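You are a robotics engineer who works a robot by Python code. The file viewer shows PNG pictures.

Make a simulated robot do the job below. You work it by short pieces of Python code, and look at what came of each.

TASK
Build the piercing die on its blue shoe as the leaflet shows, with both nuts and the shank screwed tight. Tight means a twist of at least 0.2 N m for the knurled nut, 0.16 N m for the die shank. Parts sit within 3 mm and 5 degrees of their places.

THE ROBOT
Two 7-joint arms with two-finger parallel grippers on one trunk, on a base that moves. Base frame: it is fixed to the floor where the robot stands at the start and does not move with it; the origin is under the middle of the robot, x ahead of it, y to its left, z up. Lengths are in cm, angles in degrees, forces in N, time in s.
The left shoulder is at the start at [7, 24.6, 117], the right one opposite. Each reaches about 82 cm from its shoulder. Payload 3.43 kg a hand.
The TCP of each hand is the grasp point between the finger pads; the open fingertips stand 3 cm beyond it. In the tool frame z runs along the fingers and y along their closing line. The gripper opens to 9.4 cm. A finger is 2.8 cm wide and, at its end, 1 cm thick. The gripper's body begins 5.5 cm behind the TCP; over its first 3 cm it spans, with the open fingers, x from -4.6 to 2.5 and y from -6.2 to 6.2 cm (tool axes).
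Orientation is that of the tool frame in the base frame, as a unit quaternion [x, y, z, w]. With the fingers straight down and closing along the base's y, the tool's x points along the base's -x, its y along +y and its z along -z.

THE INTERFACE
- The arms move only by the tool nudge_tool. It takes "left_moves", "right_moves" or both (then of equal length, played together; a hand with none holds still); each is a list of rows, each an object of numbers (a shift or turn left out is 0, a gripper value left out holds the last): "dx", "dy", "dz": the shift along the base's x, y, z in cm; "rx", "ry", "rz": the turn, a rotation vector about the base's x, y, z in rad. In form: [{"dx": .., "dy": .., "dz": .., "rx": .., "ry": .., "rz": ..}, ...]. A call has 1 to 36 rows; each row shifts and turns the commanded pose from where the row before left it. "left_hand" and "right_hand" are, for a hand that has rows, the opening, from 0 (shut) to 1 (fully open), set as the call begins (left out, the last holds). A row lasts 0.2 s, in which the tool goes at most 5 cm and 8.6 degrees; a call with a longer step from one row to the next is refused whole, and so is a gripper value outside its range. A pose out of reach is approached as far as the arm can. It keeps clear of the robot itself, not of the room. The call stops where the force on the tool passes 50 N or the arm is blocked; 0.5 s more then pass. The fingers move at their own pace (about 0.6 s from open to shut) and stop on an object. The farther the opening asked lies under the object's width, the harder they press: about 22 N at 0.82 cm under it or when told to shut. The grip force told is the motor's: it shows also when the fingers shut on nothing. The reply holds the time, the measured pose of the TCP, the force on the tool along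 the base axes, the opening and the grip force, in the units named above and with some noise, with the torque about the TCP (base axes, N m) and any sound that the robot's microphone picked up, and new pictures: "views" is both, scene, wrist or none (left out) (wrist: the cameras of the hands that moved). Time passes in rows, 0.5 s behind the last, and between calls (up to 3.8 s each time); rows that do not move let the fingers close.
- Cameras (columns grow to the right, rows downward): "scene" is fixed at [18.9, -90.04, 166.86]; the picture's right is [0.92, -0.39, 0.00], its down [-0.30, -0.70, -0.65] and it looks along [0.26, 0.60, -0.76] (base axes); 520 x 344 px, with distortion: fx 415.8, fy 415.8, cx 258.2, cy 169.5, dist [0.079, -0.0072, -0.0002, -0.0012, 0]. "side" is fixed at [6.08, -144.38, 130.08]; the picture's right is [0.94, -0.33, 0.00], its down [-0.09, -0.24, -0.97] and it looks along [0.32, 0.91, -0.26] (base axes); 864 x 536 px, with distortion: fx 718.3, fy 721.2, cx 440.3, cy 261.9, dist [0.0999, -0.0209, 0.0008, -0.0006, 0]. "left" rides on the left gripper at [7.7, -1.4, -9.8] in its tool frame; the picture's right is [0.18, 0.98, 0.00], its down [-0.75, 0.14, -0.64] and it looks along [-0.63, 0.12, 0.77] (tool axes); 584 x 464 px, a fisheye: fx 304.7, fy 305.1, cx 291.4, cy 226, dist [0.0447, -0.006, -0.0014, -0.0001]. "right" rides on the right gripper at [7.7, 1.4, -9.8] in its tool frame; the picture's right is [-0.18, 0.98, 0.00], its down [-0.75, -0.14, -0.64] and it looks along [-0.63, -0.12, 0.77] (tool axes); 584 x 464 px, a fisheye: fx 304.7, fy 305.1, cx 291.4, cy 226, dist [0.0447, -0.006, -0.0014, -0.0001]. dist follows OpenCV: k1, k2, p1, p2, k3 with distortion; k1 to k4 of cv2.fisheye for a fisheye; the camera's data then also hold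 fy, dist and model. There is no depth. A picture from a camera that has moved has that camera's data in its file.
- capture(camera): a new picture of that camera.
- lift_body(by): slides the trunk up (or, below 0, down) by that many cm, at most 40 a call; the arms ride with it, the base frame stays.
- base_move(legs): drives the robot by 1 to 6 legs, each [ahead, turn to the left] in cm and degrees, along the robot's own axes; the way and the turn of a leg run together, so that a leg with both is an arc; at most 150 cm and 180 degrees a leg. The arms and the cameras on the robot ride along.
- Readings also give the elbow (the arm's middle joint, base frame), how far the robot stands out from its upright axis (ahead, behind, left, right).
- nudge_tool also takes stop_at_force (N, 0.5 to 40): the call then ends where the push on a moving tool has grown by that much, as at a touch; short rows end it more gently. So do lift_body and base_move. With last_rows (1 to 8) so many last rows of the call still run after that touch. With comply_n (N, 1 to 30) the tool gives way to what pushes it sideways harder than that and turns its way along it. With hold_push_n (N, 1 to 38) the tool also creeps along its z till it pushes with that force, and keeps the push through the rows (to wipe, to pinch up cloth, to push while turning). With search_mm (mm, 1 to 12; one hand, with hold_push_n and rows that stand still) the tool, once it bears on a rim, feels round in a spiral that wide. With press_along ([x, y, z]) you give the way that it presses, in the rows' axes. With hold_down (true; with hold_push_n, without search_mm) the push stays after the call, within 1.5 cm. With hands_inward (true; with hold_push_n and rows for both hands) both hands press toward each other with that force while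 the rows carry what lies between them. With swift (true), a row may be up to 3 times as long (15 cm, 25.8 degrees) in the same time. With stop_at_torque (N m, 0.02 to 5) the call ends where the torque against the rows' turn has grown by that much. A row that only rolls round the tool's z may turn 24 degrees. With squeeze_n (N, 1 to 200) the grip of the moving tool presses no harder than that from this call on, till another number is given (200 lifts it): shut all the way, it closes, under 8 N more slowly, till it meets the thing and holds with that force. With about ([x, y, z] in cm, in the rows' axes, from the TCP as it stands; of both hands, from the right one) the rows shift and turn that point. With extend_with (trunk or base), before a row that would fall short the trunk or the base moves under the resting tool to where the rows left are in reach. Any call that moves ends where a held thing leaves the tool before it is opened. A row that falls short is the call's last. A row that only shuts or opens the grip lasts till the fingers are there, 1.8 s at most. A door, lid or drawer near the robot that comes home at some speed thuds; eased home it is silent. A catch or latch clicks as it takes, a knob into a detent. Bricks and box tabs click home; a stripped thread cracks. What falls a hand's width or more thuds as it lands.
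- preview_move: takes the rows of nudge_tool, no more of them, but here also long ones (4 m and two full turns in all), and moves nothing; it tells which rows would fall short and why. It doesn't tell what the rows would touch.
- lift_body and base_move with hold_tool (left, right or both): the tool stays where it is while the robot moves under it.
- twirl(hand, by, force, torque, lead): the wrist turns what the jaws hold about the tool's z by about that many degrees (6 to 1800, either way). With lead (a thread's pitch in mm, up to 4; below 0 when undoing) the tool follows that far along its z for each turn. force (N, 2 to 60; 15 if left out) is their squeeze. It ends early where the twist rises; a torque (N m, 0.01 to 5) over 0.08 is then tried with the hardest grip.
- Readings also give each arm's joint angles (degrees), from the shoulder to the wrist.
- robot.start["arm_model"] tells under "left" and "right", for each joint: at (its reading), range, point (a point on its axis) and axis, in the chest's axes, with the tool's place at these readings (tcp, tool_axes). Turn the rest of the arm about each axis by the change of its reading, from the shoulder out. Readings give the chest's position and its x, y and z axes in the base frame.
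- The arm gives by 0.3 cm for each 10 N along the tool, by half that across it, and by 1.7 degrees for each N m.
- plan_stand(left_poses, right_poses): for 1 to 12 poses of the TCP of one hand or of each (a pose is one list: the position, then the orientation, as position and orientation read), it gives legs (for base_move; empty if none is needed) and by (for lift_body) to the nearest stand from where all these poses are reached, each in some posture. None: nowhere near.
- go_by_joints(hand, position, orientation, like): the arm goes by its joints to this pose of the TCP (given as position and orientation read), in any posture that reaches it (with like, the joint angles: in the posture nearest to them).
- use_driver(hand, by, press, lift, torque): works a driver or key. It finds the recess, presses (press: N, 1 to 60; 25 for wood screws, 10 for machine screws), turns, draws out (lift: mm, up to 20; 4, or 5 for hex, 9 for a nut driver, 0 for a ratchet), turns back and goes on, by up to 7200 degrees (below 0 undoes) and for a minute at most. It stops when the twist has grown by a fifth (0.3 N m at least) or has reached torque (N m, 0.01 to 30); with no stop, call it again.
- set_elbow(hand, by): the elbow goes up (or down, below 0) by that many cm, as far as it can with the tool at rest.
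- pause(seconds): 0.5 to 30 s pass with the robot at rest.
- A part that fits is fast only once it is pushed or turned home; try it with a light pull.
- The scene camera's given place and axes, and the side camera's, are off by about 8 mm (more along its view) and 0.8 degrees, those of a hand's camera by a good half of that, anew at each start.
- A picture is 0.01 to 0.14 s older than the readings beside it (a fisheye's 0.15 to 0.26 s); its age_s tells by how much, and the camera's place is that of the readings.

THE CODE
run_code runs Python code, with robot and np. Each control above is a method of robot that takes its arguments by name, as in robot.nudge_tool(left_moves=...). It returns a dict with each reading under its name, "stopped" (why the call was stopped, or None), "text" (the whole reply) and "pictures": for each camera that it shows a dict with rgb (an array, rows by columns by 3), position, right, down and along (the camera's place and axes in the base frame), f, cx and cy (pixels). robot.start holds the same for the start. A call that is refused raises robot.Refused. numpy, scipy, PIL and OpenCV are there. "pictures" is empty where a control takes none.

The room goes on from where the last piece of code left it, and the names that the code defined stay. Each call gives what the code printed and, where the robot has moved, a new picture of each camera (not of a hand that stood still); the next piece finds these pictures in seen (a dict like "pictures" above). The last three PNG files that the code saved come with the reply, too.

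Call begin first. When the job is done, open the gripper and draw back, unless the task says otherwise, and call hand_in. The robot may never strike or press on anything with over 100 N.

Request:
begin()

```text
The code runs in /workdir/runs/start0.
time: 0.0
left_position: [41.91, -6.53, 110.95]
left_orientation: [0.0, 1.0, 0.0, 0.001]
left_contact_force: [0.1, -0.1, -0.7]
left_wrist_torque: [-0.01, -0.01, 0.02]
left_width: 9.4
left_finger_force: 0.0
left_joint angles: [126.2, 6.5, 73.8, 89.8, 97.0, 97.0, -134.5]
left_elbow: [31.21, 24.88, 133.68]
right_position: [29.12, -44.56, 107.25]
right_orientation: [0.0, 1.0, 0.0, 0.0]
right_contact_force: [0.1, 0.3, -0.4]
right_wrist_torque: [0.02, 0.0, 0.03]
right_width: 9.4
right_finger_force: 0.1
right_joint angles: [169.2, -11.9, -47.9, 131.8, 36.8, -60.2, -44.0]
right_elbow: [14.2, -20.86, 144.75]
trunk travel left (down, up): [-75.0, 9.0]
robot x, y, heading: [0.18, -0.07, 0.2]
stands out: [47.9, 27.2, 31.4, 50.7]
chest position: [0.06, 0.05, 117.0]
chest axes: [[1.0, 0.0, -0.0001], [0.0, 1.0, 0.0001], [0.0001, -0.0001, 1.0]]
at 0 s; pictures: scene, right, left, side
```

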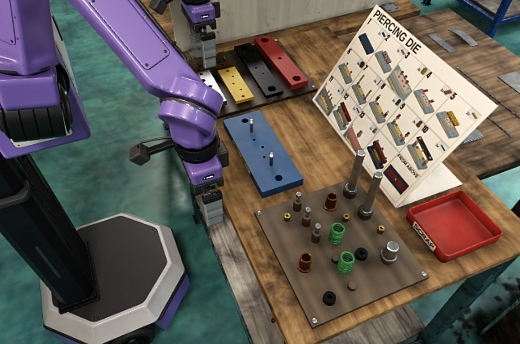

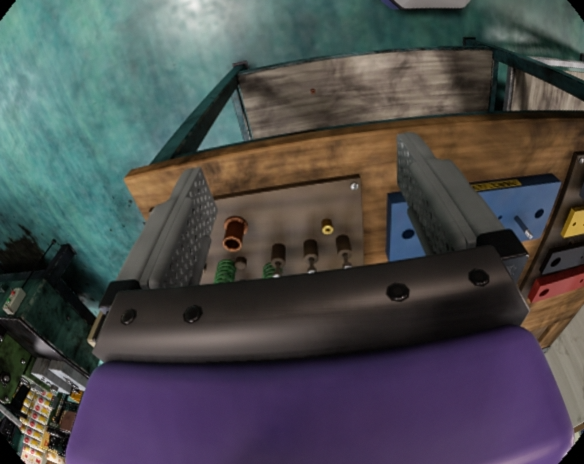

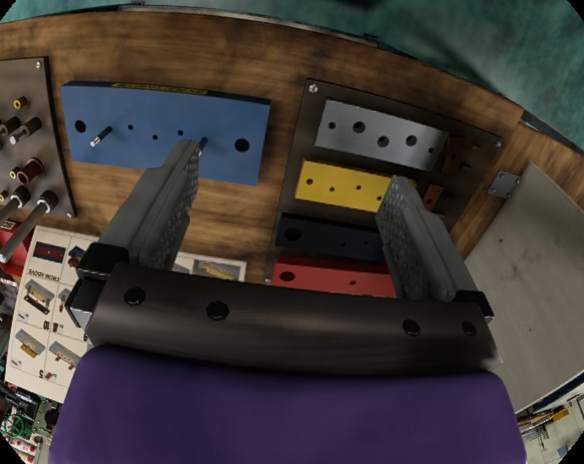

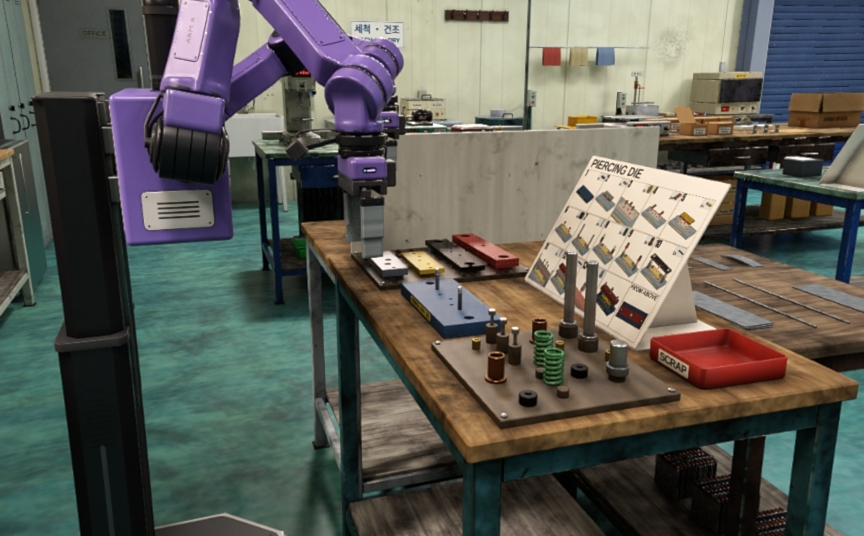

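```python
import os, json, time
from PIL import Image
import cv2
print(os.getcwd(), os.listdir('.'))
s=robot.start
for k,v in s.items():
    if k not in('pictures','text'): print(k, v)
for k,p in s['pictures'].items():
    print(k,{a:b for a,b in p.items() if a!='rgb'})
p=s['pictures']
Image.fromarray(p['side']['rgb'][140:440,380:800]).resize((1680,1200),Image.LANCZOS).save('a.png')
Image.fromarray(p['scene']['rgb'][0:344,190:520]).resize((1320,1376),Image.LANCZOS).save('b.png')
```

```text
/workdir/runs/start0 ['now.json', '.link', '.new', '.mark', '.shown', 'printed.txt', 'pics']
stopped None
time 0.0
left_position [41.91, -6.53, 110.95]
left_orientation [0.0, 1.0, 0.0, 0.001]
left_contact_force [0.1, -0.1, -0.7]
left_wrist_torque [-0.01, -0.01, 0.02]
left_width 9.4
left_finger_force 0.0
left_joint angles [126.2, 6.5, 73.8, 89.8, 97.0, 97.0, -134.5]
left_elbow [31.21, 24.88, 133.68]
right_position [29.12, -44.56, 107.25]
right_orientation [0.0, 1.0, 0.0, 0.0]
right_contact_force [0.1, 0.3, -0.4]
right_wrist_torque [0.02, 0.0, 0.03]
right_width 9.4
right_finger_force 0.1
right_joint angles [169.2, -11.9, -47.9, 131.8, 36.8, -60.2, -44.0]
right_elbow [14.2, -20.86, 144.75]
trunk travel left (down, up) [-75.0, 9.0]
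robot x, y, heading [0.18, -0.07, 0.2]
stands out [47.9, 27.2, 31.4, 50.7]
chest position [0.06, 0.05, 117.0]
chest axes [[1.0, 0.0, -0.0001], [0.0, 1.0, 0.0001], [0.0001, -0.0001, 1.0]]
arm_model {'left': {'at': [126.24, 6.51, 73.8, 89.76, 97.03, 97.01, -134.46], 'range': [[-66.0, 170.0], [-23.0, 147.0], [-147.0, 147.0], [2.0, 144.0], [-164.0, 164.0], [-164.0, 164.0], [-172.0, 172.0]], 'point': [[6.99, 17.72, 0.01], [6.99, 24.64, 0.0], [13.95, 25.63, 5.11], [30.94, 25.1, 16.54], [36.05, 15.24, 16.59], [41.87, -6.45, 12.99], [41.88, -6.46, 7.49]], 'axis': [[0.0, -1.0, 0.0001], [-0.5912, 0.0001, 0.8065], [-0.8013, -0.1134, -0.5874], [0.5423, 0.277, -0.7932], [-0.256, 0.9537, 0.1581], [0.6172, 0.6072, 0.5004], [-0.0007, 0.0004, 1.0]], 'slides': [False, False, False, False, False, False, False], 'tcp': [41.89, -6.46, -6.01], 'tool_axes': [[-1.0, -0.0008, -0.0007], [-0.0008, 1.0, -0.0004], [0.0007, -0.0004, -1.0]]}, 'right': {'at': [169.21, -11.94, -47.91, 131.83, 36.77, -60.22, -43.99], 'range': [[-66.0, 170.0], [-23.0, 147.0], [-147.0, 147.0], [2.0, 144.0], [-164.0, 164.0], [-164.0, 164.0], [-172.0, 172.0]], 'point': [[6.99, -17.69, 0.01], [6.99, -24.61, 0.01], [8.58, -22.82, 8.36], [14.33, -20.77, 27.91], [20.26, -29.02, 23.43], [29.13, -44.47, 9.28], [29.14, -44.47, 3.78]], 'axis': [[0.0, -1.0, 0.0001], [0.9823, 0.0, -0.1872], [0.1831, 0.207, 0.9611], [0.7031, 0.6557, -0.2752], [0.3899, -0.6791, -0.622], [-0.6009, -0.6234, -0.5002], [0.0007, -0.0005, -1.0]], 'slides': [False, False, False, False, False, False, False], 'tcp': [29.14, -44.48, -9.72], 'tool_axes': [[-1.0, -0.0002, -0.0007], [-0.0002, 1.0, -0.0005], [0.0007, -0.0005, -1.0]]}}
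scene {'position': array([ 18.9 , -90.04, 166.86]), 'right': array([ 0.9193, -0.3935,  0.    ]), 'down': array([-0.2984, -0.6971, -0.652 ]), 'along': array([ 0.2566,  0.5994, -0.7583]), 'f': 415.8, 'cx': 258.2, 'cy': 169.5, 'fy': 415.8, 'dist': array([ 0.079 , -0.0072, -0.0002, -0.0012,  0.    ]), 'model': 'radial', 'age_s': 0.034}
right {'position': array([ 21.44, -43.09, 117.02]), 'right': array([0.1834, 0.9831, 0.0013]), 'down': array([ 0.7532, -0.1414,  0.6425]), 'along': array([ 0.6317, -0.1167, -0.7664]), 'f': 304.7, 'cx': 291.4, 'cy': 226.0, 'fy': 305.1, 'dist': array([ 0.0447, -0.006 , -0.0014, -0.0001]), 'model': 'fisheye', 'age_s': 0.202}
left {'position': array([ 34.14,  -7.98, 120.71]), 'right': array([-1.857e-01,  9.826e-01, -2.000e-04]), 'down': array([0.754 , 0.1427, 0.6412]), 'along': array([ 0.6301,  0.1189, -0.7674]), 'f': 304.7, 'cx': 291.4, 'cy': 226.0, 'fy': 305.1, 'dist': array([ 0.0447, -0.006 , -0.0014, -0.0001]), 'model': 'fisheye', 'age_s': 0.19}
side {'position': array([   6.08, -144.38,  130.08]), 'right': array([ 0.9432, -0.3322,  0.    ]), 'down': array([-0.0854, -0.2424, -0.9664]), 'along': array([ 0.321 ,  0.9115, -0.257 ]), 'f': 718.3, 'cx': 440.3, 'cy': 261.9, 'fy': 721.2, 'dist': array([ 0.0999, -0.0209,  0.0008, -0.0006,  0.    ]), 'model': 'radial', 'age_s': 0.032}
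at 0 s; pictures: a.png, b.png
```

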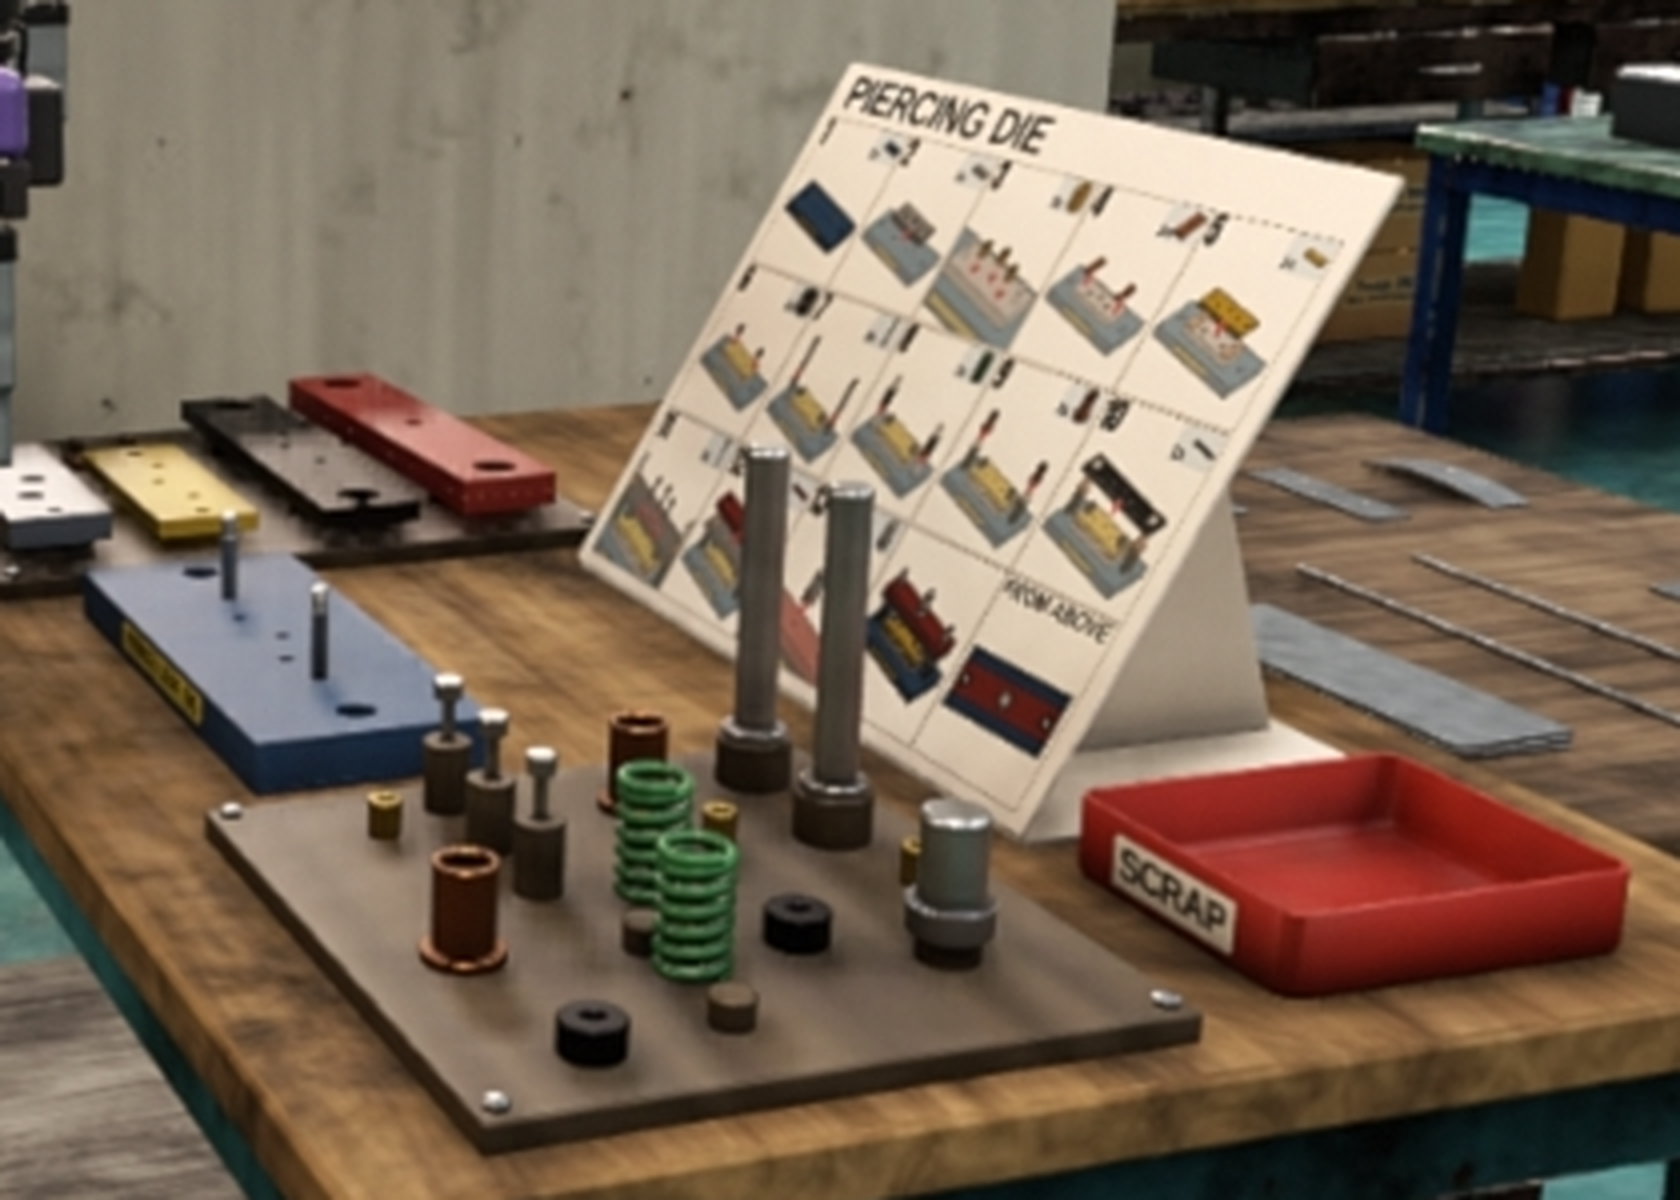

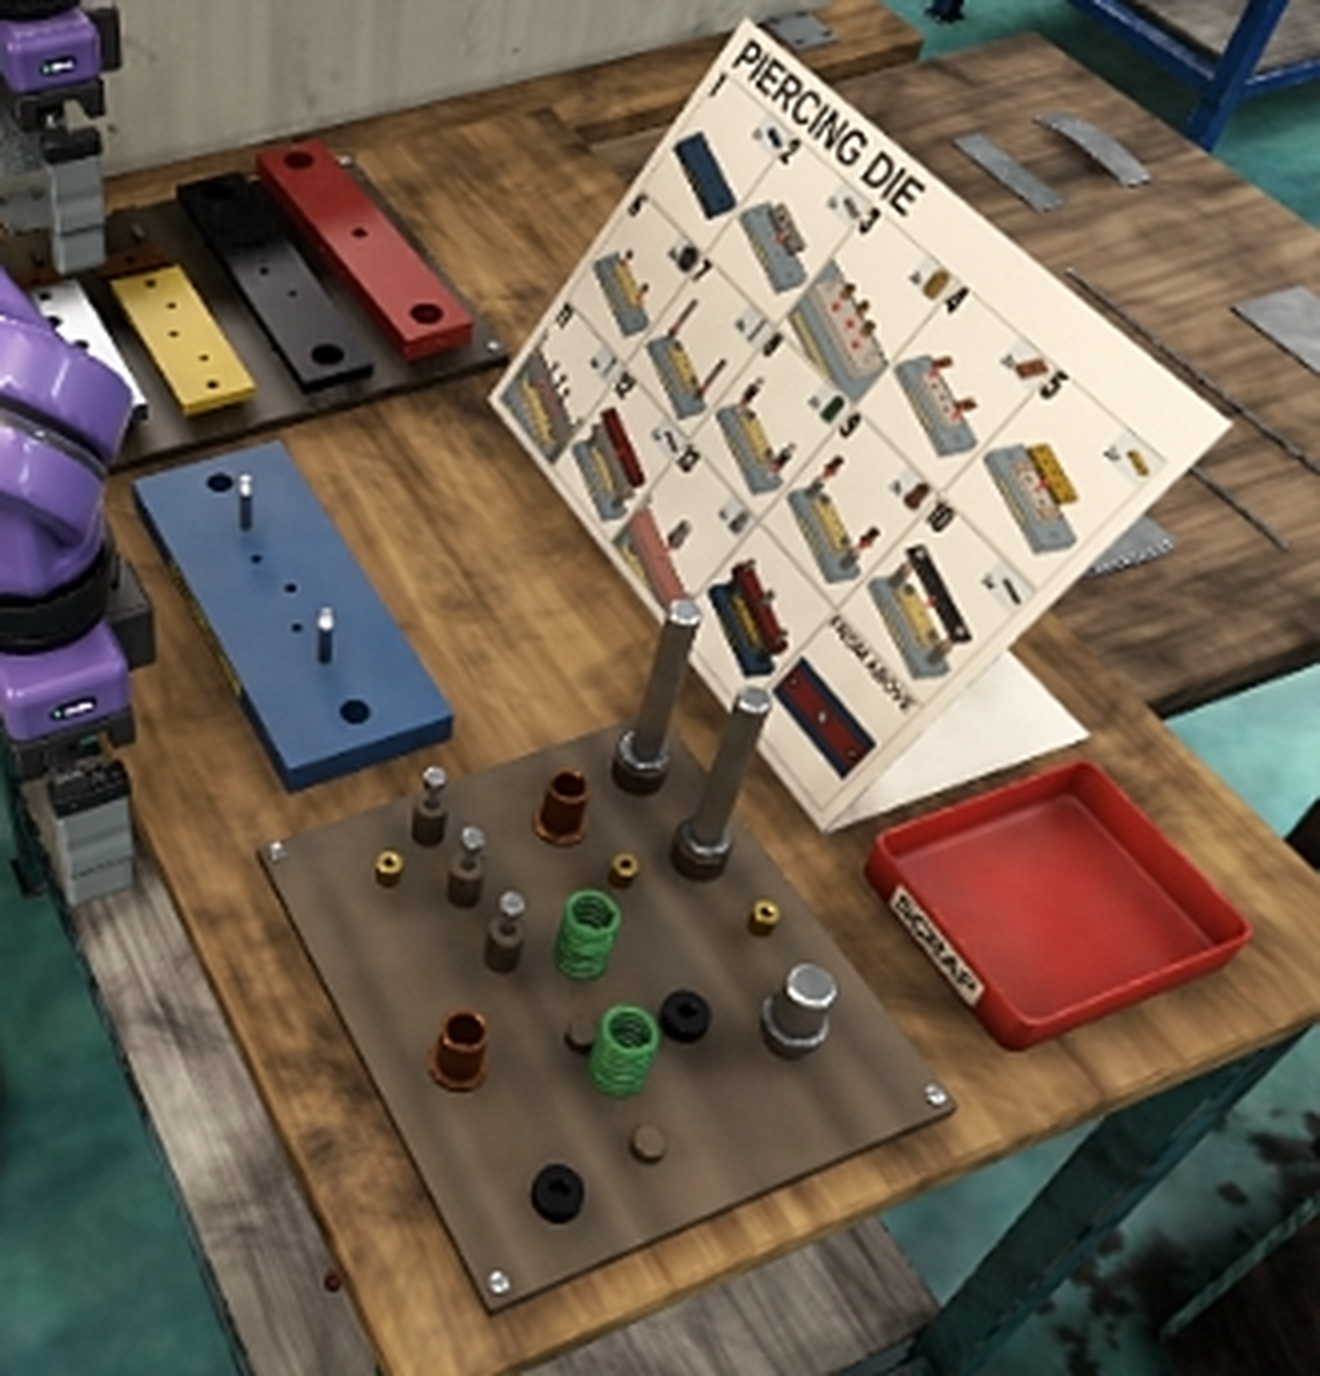

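```python
lib = r'''
import numpy as np, cv2, pickle, os
from PIL import Image, ImageDraw
from scipy.spatial.transform import Rotation as Rot
from scipy.optimize import least_squares
np.set_printoptions(precision=3, suppress=True, linewidth=160)
def camR(c):
    R=np.stack([c['right'],c['down'],c['along']],1).astype(float)
    u,_,vt=np.linalg.svd(R); return u@vt
def Kmat(c): return np.array([[c['f'],0,c['cx']],[0,c.get('fy',c['f']),c['cy']],[0,0,1.]])
def proj(c,P):
    P=np.asarray(P,float); sh=P.shape[:-1]
    Q=(P.reshape(-1,3)-c['position'])@camR(c)
    d=c['dist']
    if c['model']=='fisheye':
        r=np.hypot(Q[:,0],Q[:,1])+1e-12; th=np.arctan2(r,Q[:,2])
        td=th*(1+d[0]*th**2+d[1]*th**4+d[2]*th**6+d[3]*th**8)
        x=Q[:,0]/r*td; y=Q[:,1]/r*td
    else:
        a=Q[:,0]/Q[:,2]; b=Q[:,1]/Q[:,2]; r2=a*a+b*b
        k=1+d[0]*r2+d[1]*r2**2+d[4]*r2**3
        x=a*k+2*d[2]*a*b+d[3]*(r2+2*a*a); y=b*k+d[2]*(r2+2*b*b)+2*d[3]*a*b
    return np.stack([c['f']*x+c['cx'],c['fy']*y+c['cy']],-1).reshape(sh+(2,))
def ray(c,uv):
    uv=np.asarray(uv,float); sh=uv.shape[:-1]; uv=uv.reshape(-1,2)
    d=c['dist']
    if c['model']=='fisheye':
        x=(uv[:,0]-c['cx'])/c['f']; y=(uv[:,1]-c['cy'])/c['fy']; td=np.hypot(x,y)+1e-12; th=td.copy()
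        for i in range(15):
            f=th*(1+d[0]*th**2+d[1]*th**4+d[2]*th**6+d[3]*th**8)-td
            g=1+3*d[0]*th**2+5*d[1]*th**4+7*d[2]*th**6+9*d[3]*th**8
            th-=f/g
        v=np.stack([x/td*np.sin(th),y/td*np.sin(th),np.cos(th)],1)
    else:
        n=cv2.undistortPoints(uv.reshape(-1,1,2),Kmat(c),np.array(d,float)).reshape(-1,2)
        v=np.c_[n,np.ones(len(n))]; v/=np.linalg.norm(v,axis=1)[:,None]
    return (v@camR(c).T).reshape(sh+(3,))
def onz(c,uv,z):
    v=ray(c,uv); t=(z-c['position'][2])/v[...,2]
    return c['position']+v*t[...,None]
def tri(obs):
    A=np.zeros((3,3)); b=np.zeros(3)
    for c,uv in obs:
        v=ray(c,uv); M=np.eye(3)-np.outer(v,v); A+=M; b+=M@c['position']
    P=np.linalg.solve(A,b)
    return P,[np.round(proj(c,P)-uv,1).tolist() for c,uv in obs]
def warp(c,O,U,V,w,h,interp=cv2.INTER_CUBIC):
    i,j=np.meshgrid(np.arange(w),np.arange(h))
    P=np.asarray(O,float)+i[...,None]*np.asarray(U,float)+j[...,None]*np.asarray(V,float)
    m=proj(c,P).astype(np.float32)
    return cv2.remap(c['rgb'],m[...,0],m[...,1],interp)
def gam(im,g): return (255*(im/255.)**g).astype(np.uint8)
def ortho(c,z,x0,x1,y0,y1,s=30,name=None,grid=1,g=1.0):
    # picture up = +x, picture right = -y
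    w=int((y1-y0)*s); h=int((x1-x0)*s)
    im=gam(warp(c,[x1,y1,z],[0,-1/s,0],[-1/s,0,0],w,h),g)
    I=Image.fromarray(im); D=ImageDraw.Draw(I,'RGBA')
    if grid:
        for x in np.arange(np.ceil(x0/grid)*grid,x1,grid):
            D.line([(0,(x1-x)*s),(w,(x1-x)*s)],fill=(0,255,255,45)); D.text((2,(x1-x)*s),'%g'%x,fill=(255,255,0,255))
        for y in np.arange(np.ceil(y0/grid)*grid,y1,grid):
            D.line([((y1-y)*s,0),((y1-y)*s,h)],fill=(0,255,255,45)); D.text(((y1-y)*s+1,2),'%g'%y,fill=(255,255,0,255))
    if name: I.save(name)
    return I
def crop(c,u0,v0,u1,v1,k=4,name=None,g=1.0,pts=None,tick=10,lines=None):
    H,W=c['rgb'].shape[:2]
    u0=max(0,int(u0));v0=max(0,int(v0));u1=min(W,int(u1));v1=min(H,int(v1))
    im=cv2.resize(gam(c['rgb'][v0:v1,u0:u1],g),None,fx=k,fy=k,interpolation=cv2.INTER_CUBIC)
    I=Image.fromarray(im); D=ImageDraw.Draw(I,'RGBA')
    f=lambda u,v:((u-u0+.5)*k-.5,(v-v0+.5)*k-.5)
    if tick:
        for u in range((u0//tick+1)*tick,u1,tick):
            x=f(u,0)[0]; D.line([(x,0),(x,6)],fill=(255,255,0,255)); D.text((x+1,6),str(u),fill=(255,255,0,255))
        for v in range((v0//tick+1)*tick,v1,tick):
            y=f(0,v)[1]; D.line([(0,y),(6,y)],fill=(255,255,0,255)); D.text((7,y-5),str(v),fill=(255,255,0,255))
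    if pts is not None:
        for u,v in np.asarray(pts).reshape(-1,2):
            x,y=f(u,v); D.ellipse([x-1.5,y-1.5,x+1.5,y+1.5],fill=(255,0,255,255))
    if lines is not None:
        for L in lines:
            D.line([f(u,v) for u,v in L],fill=(0,255,255,200))
    if name: I.save(name)
    return I
def tile(ims,name,cols=2):
    w=max(i.size[0] for i in ims); h=max(i.size[1] for i in ims); rows=(len(ims)+cols-1)//cols
    T=Image.new('RGB',(w*cols,h*rows))
    for n,i in enumerate(ims): T.paste(i,((n%cols)*w,(n//cols)*h))
    T.save(name)
'''
open('lib.py','w').write(lib); exec(lib)
P0=robot.start['pictures']
sc,sd=P0['scene'],P0['side']
A=lambda x,y:np.array([380+(x+.5)/4-.5,140+(y+.5)/4-.5])
B=lambda x,y:np.array([190+(x+.5)/4-.5,(y+.5)/4-.5])
for n,a,b in [('leafTL',(853,63),(745,18)),('leafTR',(1402,177),(1230,425)),('leafBL',(580,560),(490,402)),('leafBR',(1027,838),(826,830)),
  ('stud1',(229,515),(246,482)),('stud2',(319,590),(326,615)),('hole1',(200,572),(220,483)),('hole2',(356,710),(355,711)),
  ('scr1',(231,808),(277,850)),('scr2',(496,1100),(499,1281)),('scr3',(1166,997),(936,1095)),('pil1',(768,452),(684,611)),('pil2',(851,488),(752,700)),('shank',(955,812),(812,985)),
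  ('redh1',(342,383),(298,160)),('redh2',(492,465),(425,314))]:
    print(n,*tri([(sd,A(*a)),(sc,B(*b))]))
```

```text
leafTL [ 88.865  -6.537 111.751] [[-3.9, 1.3], [3.5, -1.0]]
leafTR [ 87.946 -49.919 111.752] [[-4.4, 2.0], [4.2, -0.9]]
leafBL [73.094 -7.054 85.526] [[-4.3, 0.8], [3.2, -0.5]]
leafBR [ 72.814 -49.665  85.431] [[-4.9, 1.2], [3.6, -0.4]]
stud1 [ 50.032 -14.85   92.315] [[-4.5, 0.4], [3.4, -0.4]]
stud2 [ 49.99  -27.597  92.101] [[-4.6, 0.5], [3.4, -0.4]]
hole1 [50.123 -9.889 88.002] [[-4.6, 0.3], [3.4, -0.4]]
hole2 [ 50.034 -32.117  87.863] [[-4.8, 0.5], [3.4, -0.4]]
scr1 [ 41.742 -39.179  86.949] [[-5.0, 0.4], [3.5, -0.4]]
scr2 [ 41.589 -66.249  86.827] [[-5.3, 0.7], [3.6, -0.4]]
scr3 [ 67.081 -66.391  86.633] [[-5.0, 1.2], [3.6, -0.2]]
pil1 [ 64.408 -42.126 100.679] [[-4.4, 1.1], [3.5, -0.5]]
pil2 [ 64.115 -49.036 100.876] [[-5.0, 1.3], [3.9, -0.5]]
shank [ 61.998 -60.678  92.014] [[-4.7, 1.1], [3.5, -0.3]]
redh1 [70.471 22.635 89.351] [[-4.2, 0.5], [3.2, -0.4]]
redh2 [70.84  -0.077 89.411] [[-4.3, 0.7], [3.2, -0.5]]
at 0 s; pictures: none, as the robot has not moved
```

```python
lib2 = r'''
RD=Rot.from_quat([0,1,0,0])
def Rz(a): return Rot.from_euler('z',a,degrees=True)
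def Ry(a): return Rot.from_euler('y',a,degrees=True)
def Rx(a): return Rot.from_euler('x',a,degrees=True)
def upd(r):
    for k,v in r.items():
        if k not in ('pictures',): ST[k]=v
    return r
def pos(h): return np.array(ST[h+'_position'],float)
def ori(h): return Rot.from_quat(ST[h+'_orientation'])
def frc(h): return np.array(ST[h+'_contact_force'],float)
def brief(h):
    e=(ori(h)*RD.inv()).as_euler('xyz',degrees=True)
    print(h,'p',pos(h),'e',np.round(e,1),'F',frc(h),'T',ST[h+'_wrist_torque'],'w',ST[h+'_width'],'g',ST[h+'_finger_force'],'stop',ST.get('stopped'))
def mkrows(dp,dR=None,step=3.0,astep=6.0,n=None):
    dp=np.asarray(dp,float); rv=np.zeros(3) if dR is None else dR.as_rotvec()
    if n is None: n=int(max(1,np.ceil(np.linalg.norm(dp)/step),np.ceil(np.degrees(np.linalg.norm(rv))/astep)))
    return [dict(dx=float(dp[0]/n),dy=float(dp[1]/n),dz=float(dp[2]/n),rx=float(rv[0]/n),ry=float(rv[1]/n),rz=float(rv[2]/n)) for i in range(n)]
def nudge(h,rows,hand=None,say=False,**kw):
    a={h+'_moves':rows}
    if hand is not None: a[h+'_hand']=float(hand)
    r=upd(robot.nudge_tool(**a,**kw))
    if r['stopped'] or say: print('   >>',r['stopped'] if not say else extra(r))
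    for l in r['text'].split('\n'):
        if 'sound' in l.lower() or 'heard' in l.lower(): print('   SOUND:',l)
    return r
KNOWN=('time:','left_','right_','trunk travel','robot x','stands out','chest ')
def extra(r): return ' | '.join(l for l in r['text'].split('\n') if not l.startswith(KNOWN))
def goto(h,p=None,R=None,step=3.0,astep=6.0,hand=None,**kw):
    p=pos(h) if p is None else np.asarray(p,float)
    dR=None if R is None else R*ori(h).inv()
    rows=mkrows(p-pos(h),dR,step,astep)
    while rows:
        r=nudge(h,rows[:36],hand=hand,**kw); rows=rows[36:]
        if r['stopped']: break
    return r
def prev(h,p,R=None):
    dR=None if R is None else R*ori(h).inv()
    r=robot.preview_move(**{h+'_moves':mkrows(np.asarray(p,float)-pos(h),dR,4.5,8)[:36]})
    print(r['text']); return r
def snap(cam,tag=None):
    r=robot.capture(camera=cam); upd(r); c=r['pictures'][cam]; c['cam']=cam
    if tag: PICS[tag]=c
    return c
'''
open('lib2.py','w').write(lib2); exec(lib2)
ST={}; PICS={}; upd(robot.start)
r=robot.capture(camera='right'); print(r.keys()); print(r['text'])
prev('left',[40,12,113],RD)
prev('right',[66,-29.7,112],Ry(-38)*RD)
```

```text
dict_keys(['stopped', 'text', 'taken', 'pictures'])
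taken
every row is in reach
every row is in reach
at 0 s; pictures: scene, side
```

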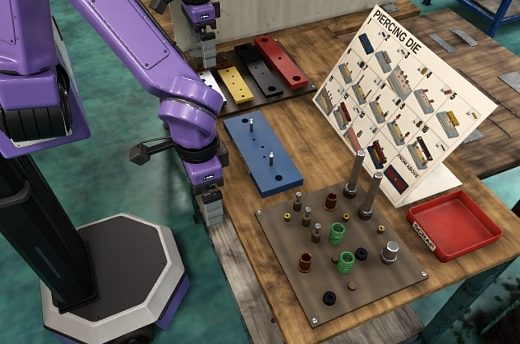

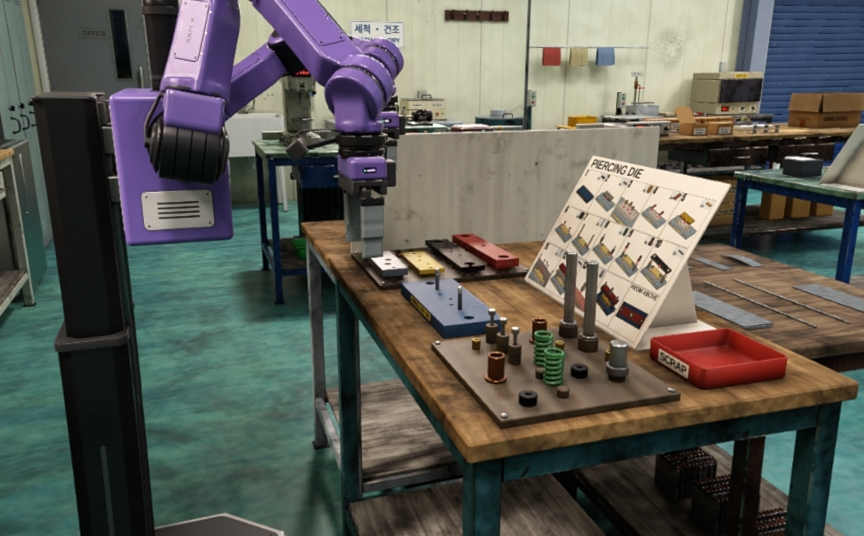

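```python
r=goto('left',[42,12,113],RD); brief('left')
r=goto('right',[40,-35,113],RD)
r=goto('right',[66,-29.7,112],Ry(-38)*RD); brief('right'); print(r['text'])
c=snap('right','leaf0')
TL,TR,BL,BR=map(np.array,([88.865,-6.537,111.751],[87.946,-49.919,111.752],[73.094,-7.054,85.526],[72.814,-49.665,85.431]))
def leaf(c,name=None,s=32,u0=-1,u1=44,v0=-1,v1=32):
    U=(TR-TL)/np.linalg.norm(TR-TL); V=(BL+BR-TL-TR); V/=np.linalg.norm(V)
    im=warp(c,TL+u0*U+v0*V,U/s,V/s,int((u1-u0)*s),int((v1-v0)*s))
    I=Image.fromarray(im)
    if name: I.save(name)
    return I
leaf(c,'a.png')
```

```text
left p [ 41.97  12.17 113.04] e [-0.1 -0.2  0. ] F [-0.2  0.5  0.2] T [-0.03, -0.01, 0.0] w 9.4 g 0.0 stop None
right p [ 66.09 -29.89 111.93] e [  0.1 -37.7  -0. ] F [ 0.6  0.  -0.3] T [-0.05, 0.02, -0.02] w 9.4 g 0.1 stop None
time: 6.3
left_position: [41.98, 12.16, 113.04]
left_orientation: [0.0, 1.0, 0.0, 0.001]
left_contact_force: [0.1, -0.6, -0.9]
left_wrist_torque: [-0.01, -0.01, 0.01]
left_width: 9.4
left_finger_force: 0.2
left_joint angles: [135.5, 39.4, 65.8, 112.0, 92.2, 102.4, -148.4]
left_elbow: [24.69, 41.12, 133.61]
right_position: [66.09, -29.89, 111.93]
right_orientation: [0.0, 0.947, 0.001, 0.323]
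right_contact_force: [0.6, 0.0, -0.3]
right_wrist_torque: [-0.05, 0.02, -0.02]
right_width: 9.4
right_finger_force: 0.1
right_joint angles: [147.9, -8.9, -16.5, 89.1, 50.4, -33.1, -27.2]
right_elbow: [24.77, -20.84, 140.1]
right joints allow a turn about the tool's z of: [70.0, -220.0]
trunk travel left (down, up): [-75.0, 9.0]
robot x, y, heading: [0.18, -0.07, 0.2]
stands out: [69.0, 27.2, 48.2, 36.0]
chest position: [0.07, 0.08, 116.97]
chest axes: [[1.0, 0.0, -0.0001], [0.0, 1.0, -0.0001], [0.0001, 0.0001, 1.0]]
at 6 s; pictures: scene, right, left, side, a.png
```

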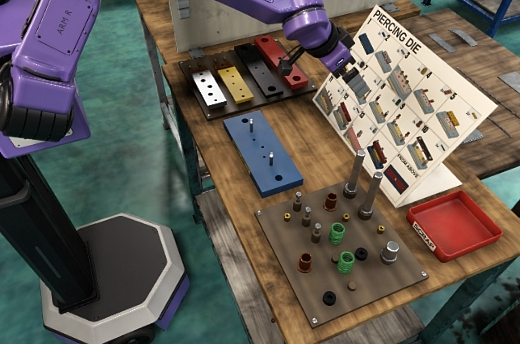

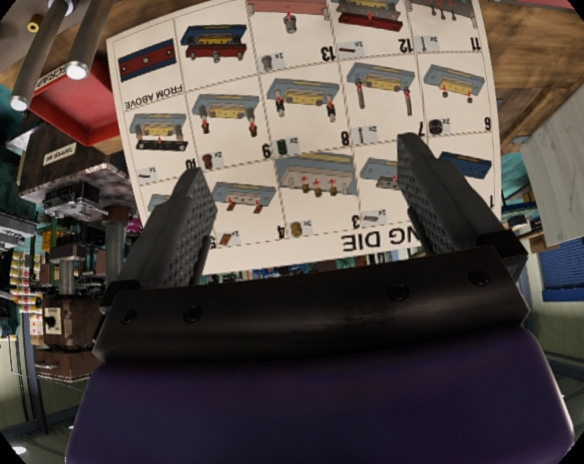

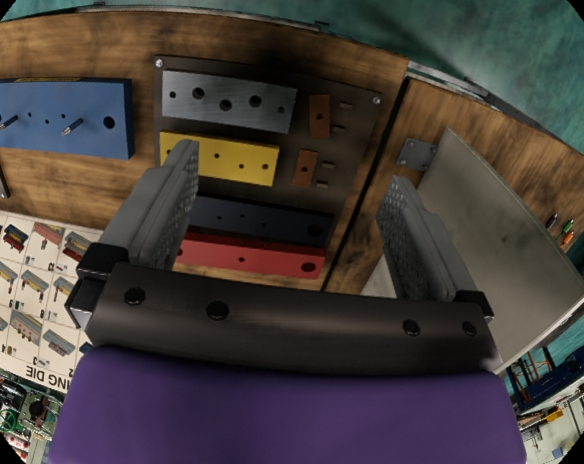

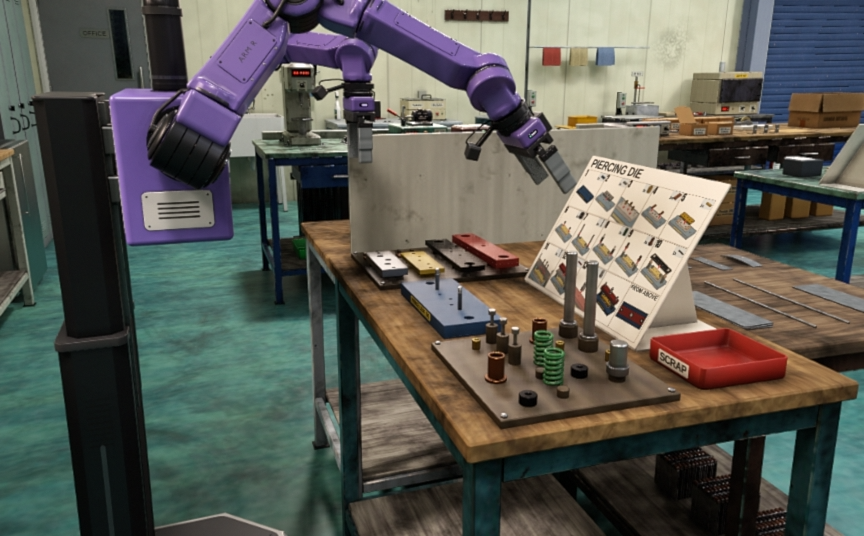

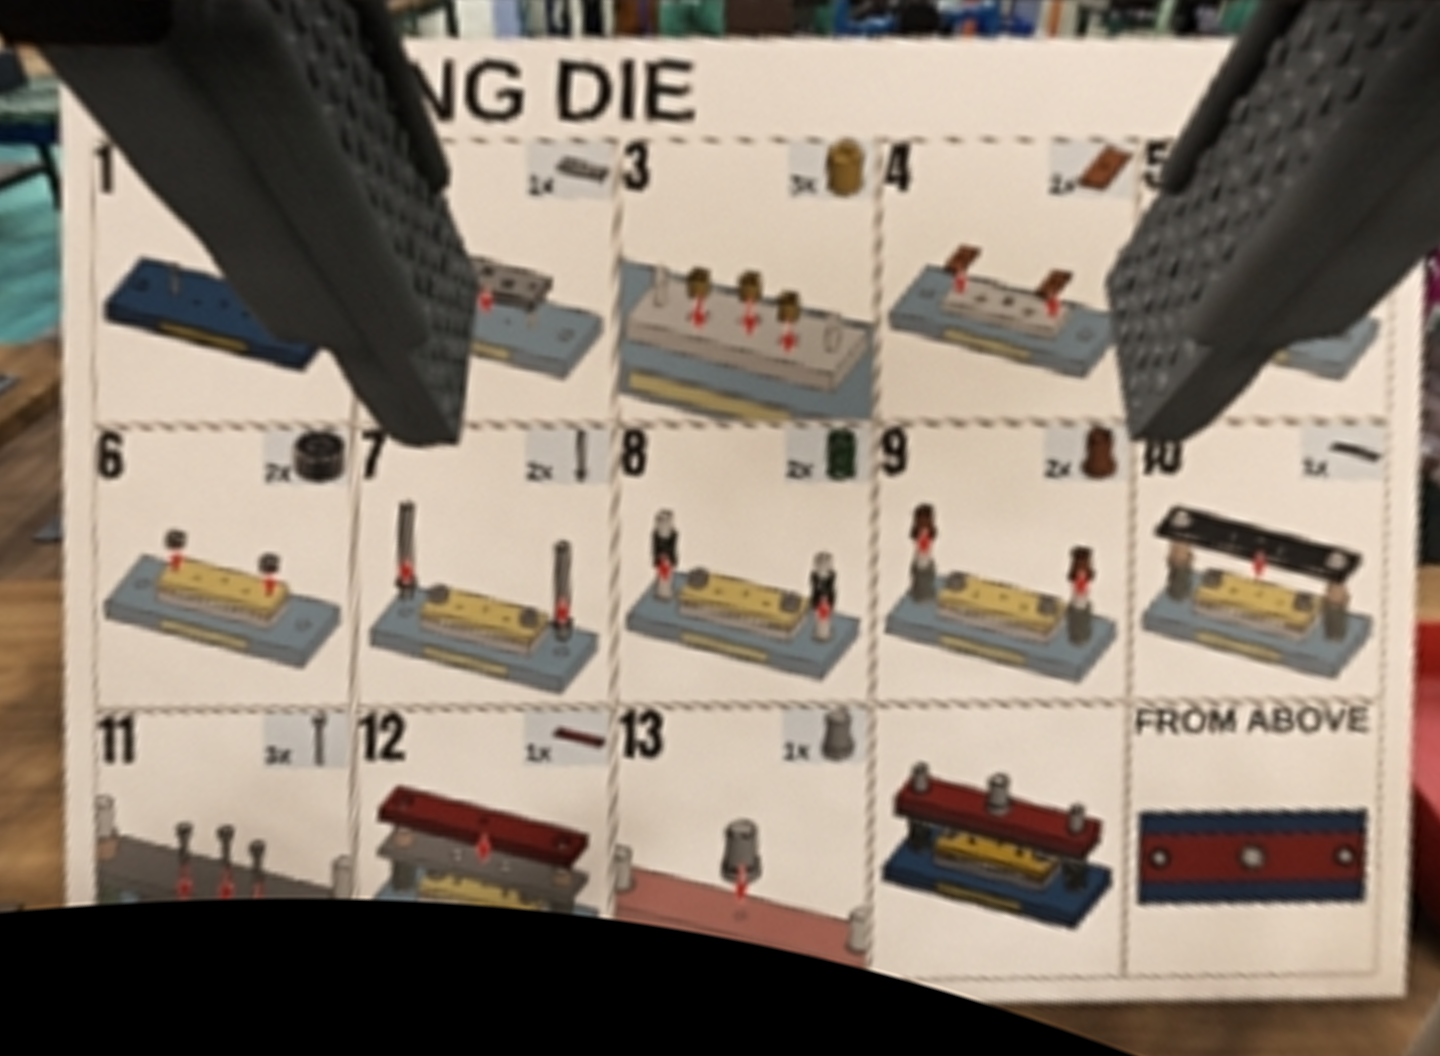

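```python
U=(TR-TL)/np.linalg.norm(TR-TL); V=(BL+BR-TL-TR); V/=np.linalg.norm(V)
def cell(r,c): return TL+U*(1.9+8.1*(c+.5))+V*(3.3+8.8*(r+.5))
def lookcell(r,c,ang,d=8.5):
    R=Ry(-ang)*RD; p=cell(r,c)-R.apply([0.7,0,d])
    rr=goto('right',p,R,step=2.5); brief('right')
    return snap('right','leaf_%g_%g'%(r,c))
ims=[]
for cc in (0.5,2,3.5):
    c=lookcell(0,cc,50)
    ims.append(leaf(c,None,s=70,u0=1.9+8.1*(cc+.5)-9,u1=1.9+8.1*(cc+.5)+9,v0=2.5,v1=13))
for i,n in zip(ims,'abc'): i.save(n+'.png')
```

```text
right p [ 78.52 -16.46 111.03] e [ -0.1 -50.2   0.2] F [ 0.8 -0.6  0.1] T [-0.05, -0.01, 0.0] w 9.4 g 0.0 stop None
right p [ 78.51 -28.66 111.18] e [ -0.1 -50.3  -0.1] F [0.  0.4 0. ] T [0.01, -0.02, 0.0] w 9.4 g 0.0 stop None
right p [ 78.1  -40.95 111.2 ] e [  0.2 -49.7  -0.2] F [-0.4  0.   0.1] T [0.0, -0.02, 0.0] w 9.4 g 0.0 stop None
at 12 s; pictures: scene, right, side, a.png, b.png, c.png
```

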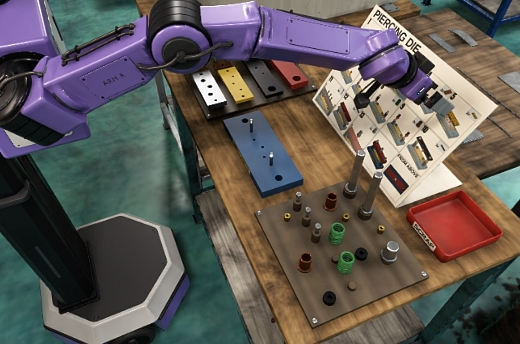

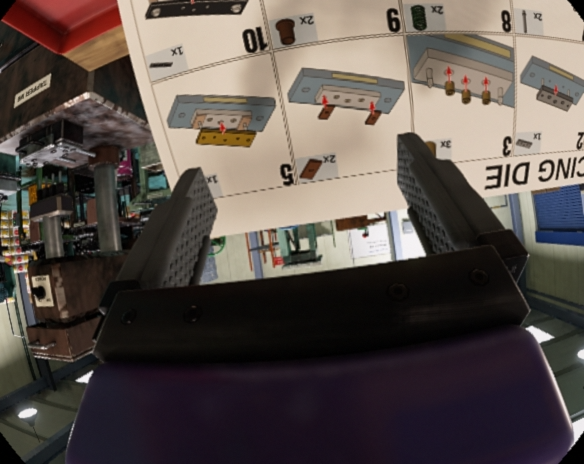

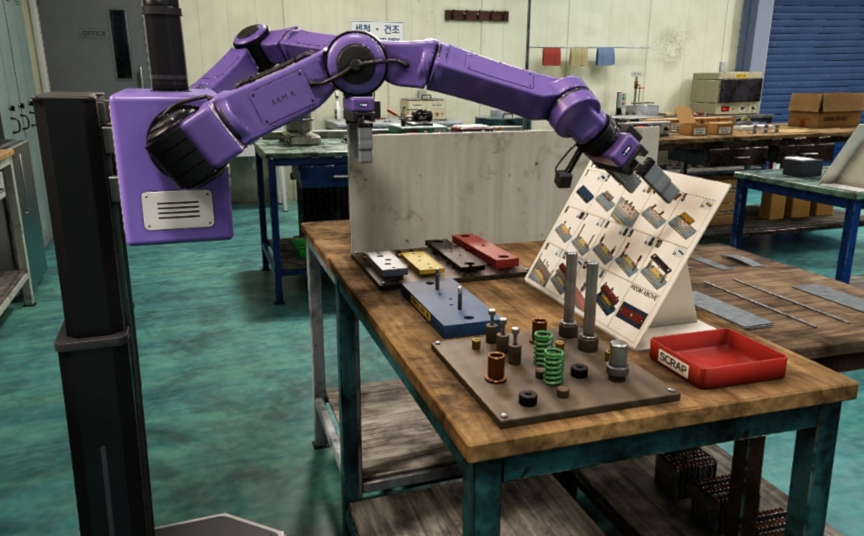

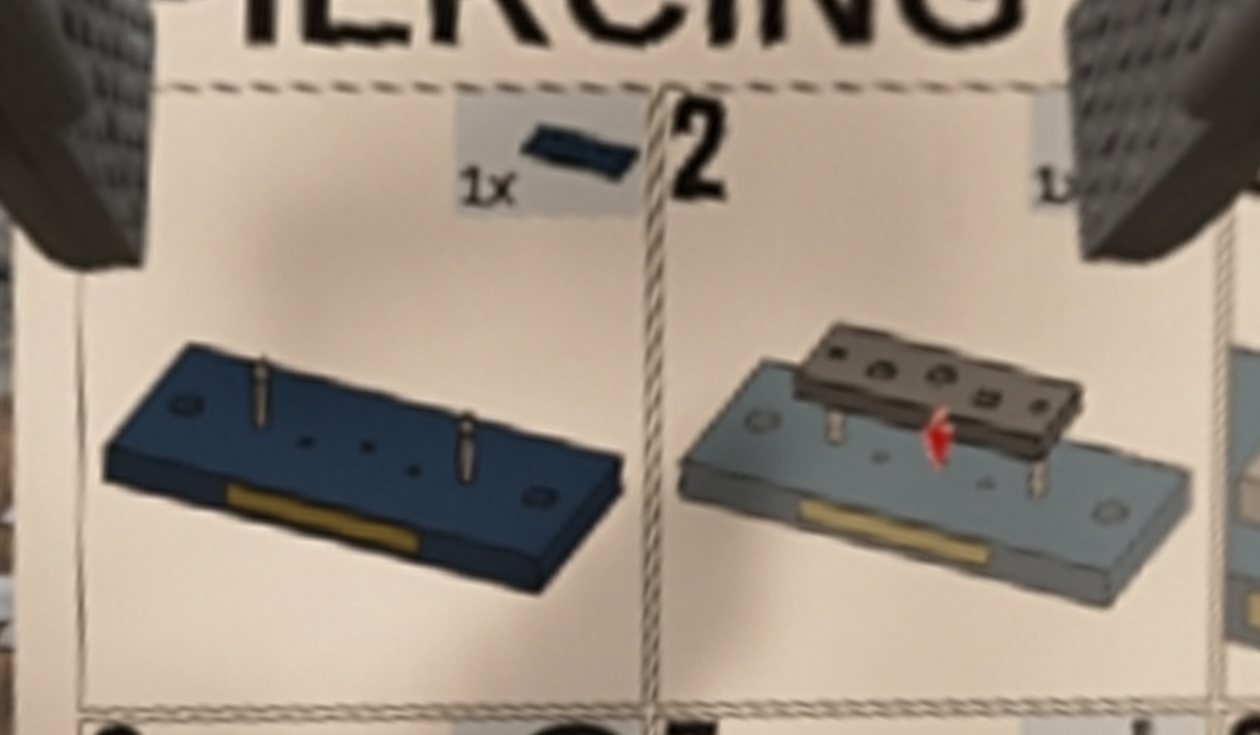

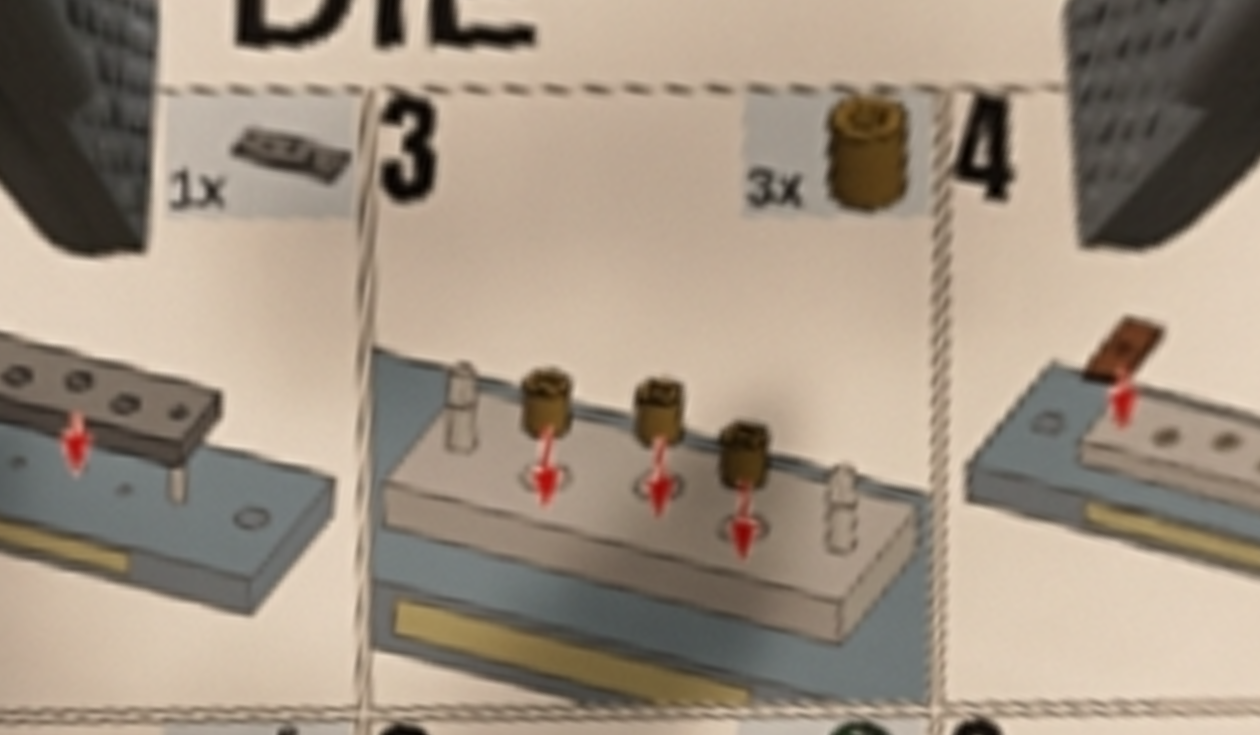

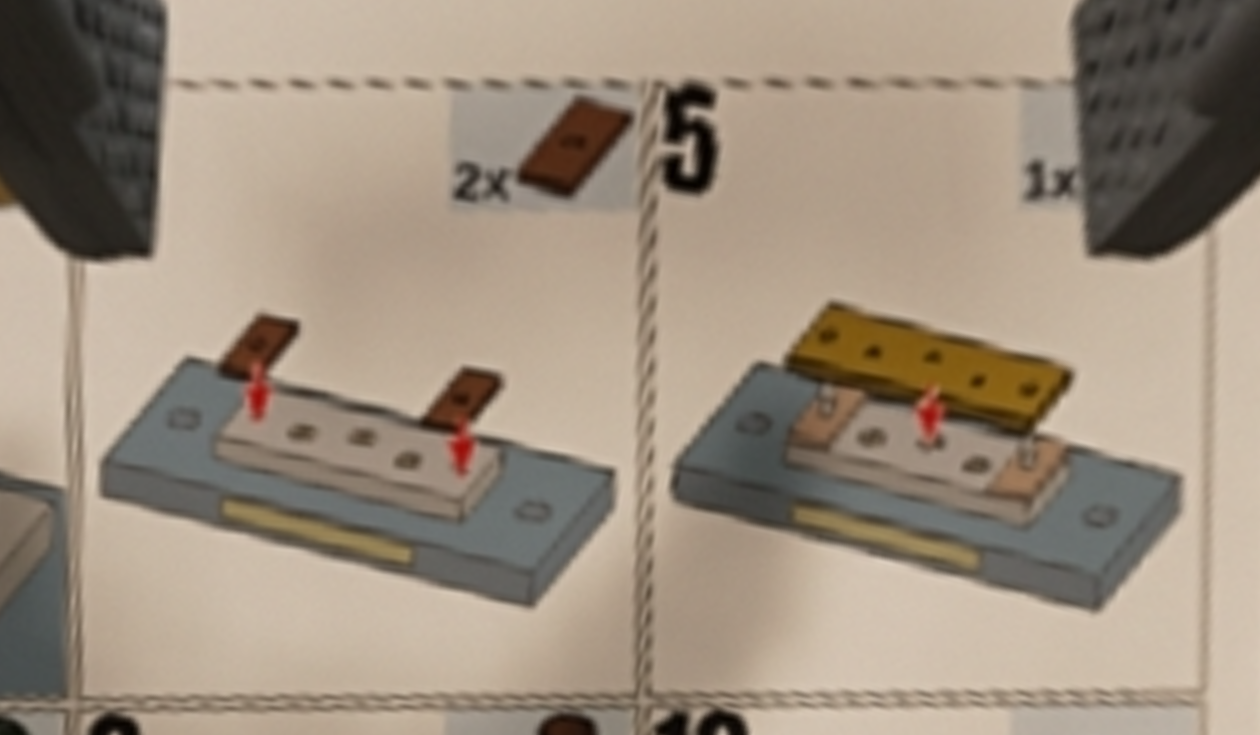

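```python
ims=[]
for cc,ang,d in ((3.4,36,9.5),(2,40,8.5),(0.5,40,8.5)):
    c=lookcell(1,cc,ang,d)
    ims.append(leaf(c,None,s=70,u0=1.9+8.1*(cc+.5)-9,u1=1.9+8.1*(cc+.5)+9.5,v0=11.3,v1=21.8))
for i,n in zip(ims[::-1],'abc'): i.save(n+'.png')
```

```text
right p [ 74.72 -40.04 105.69] e [ -0.4 -36.5  -0. ] F [ 0.2 -0.9 -0.5] T [0.02, -0.07, -0.03] w 9.4 g 0.0 stop None
right p [ 75.25 -28.84 104.31] e [ -0.1 -39.5   0.1] F [ 0.2 -0.6 -0.5] T [0.02, 0.03, 0.01] w 9.4 g 0.0 stop None
right p [ 75.3  -16.39 104.59] e [  0.4 -40.1  -0.2] F [-0.7 -0.1 -0.9] T [-0.01, 0.02, 0.01] w 9.4 g 0.0 stop None
at 16 s; pictures: scene, right, side, a.png, b.png, c.png
```

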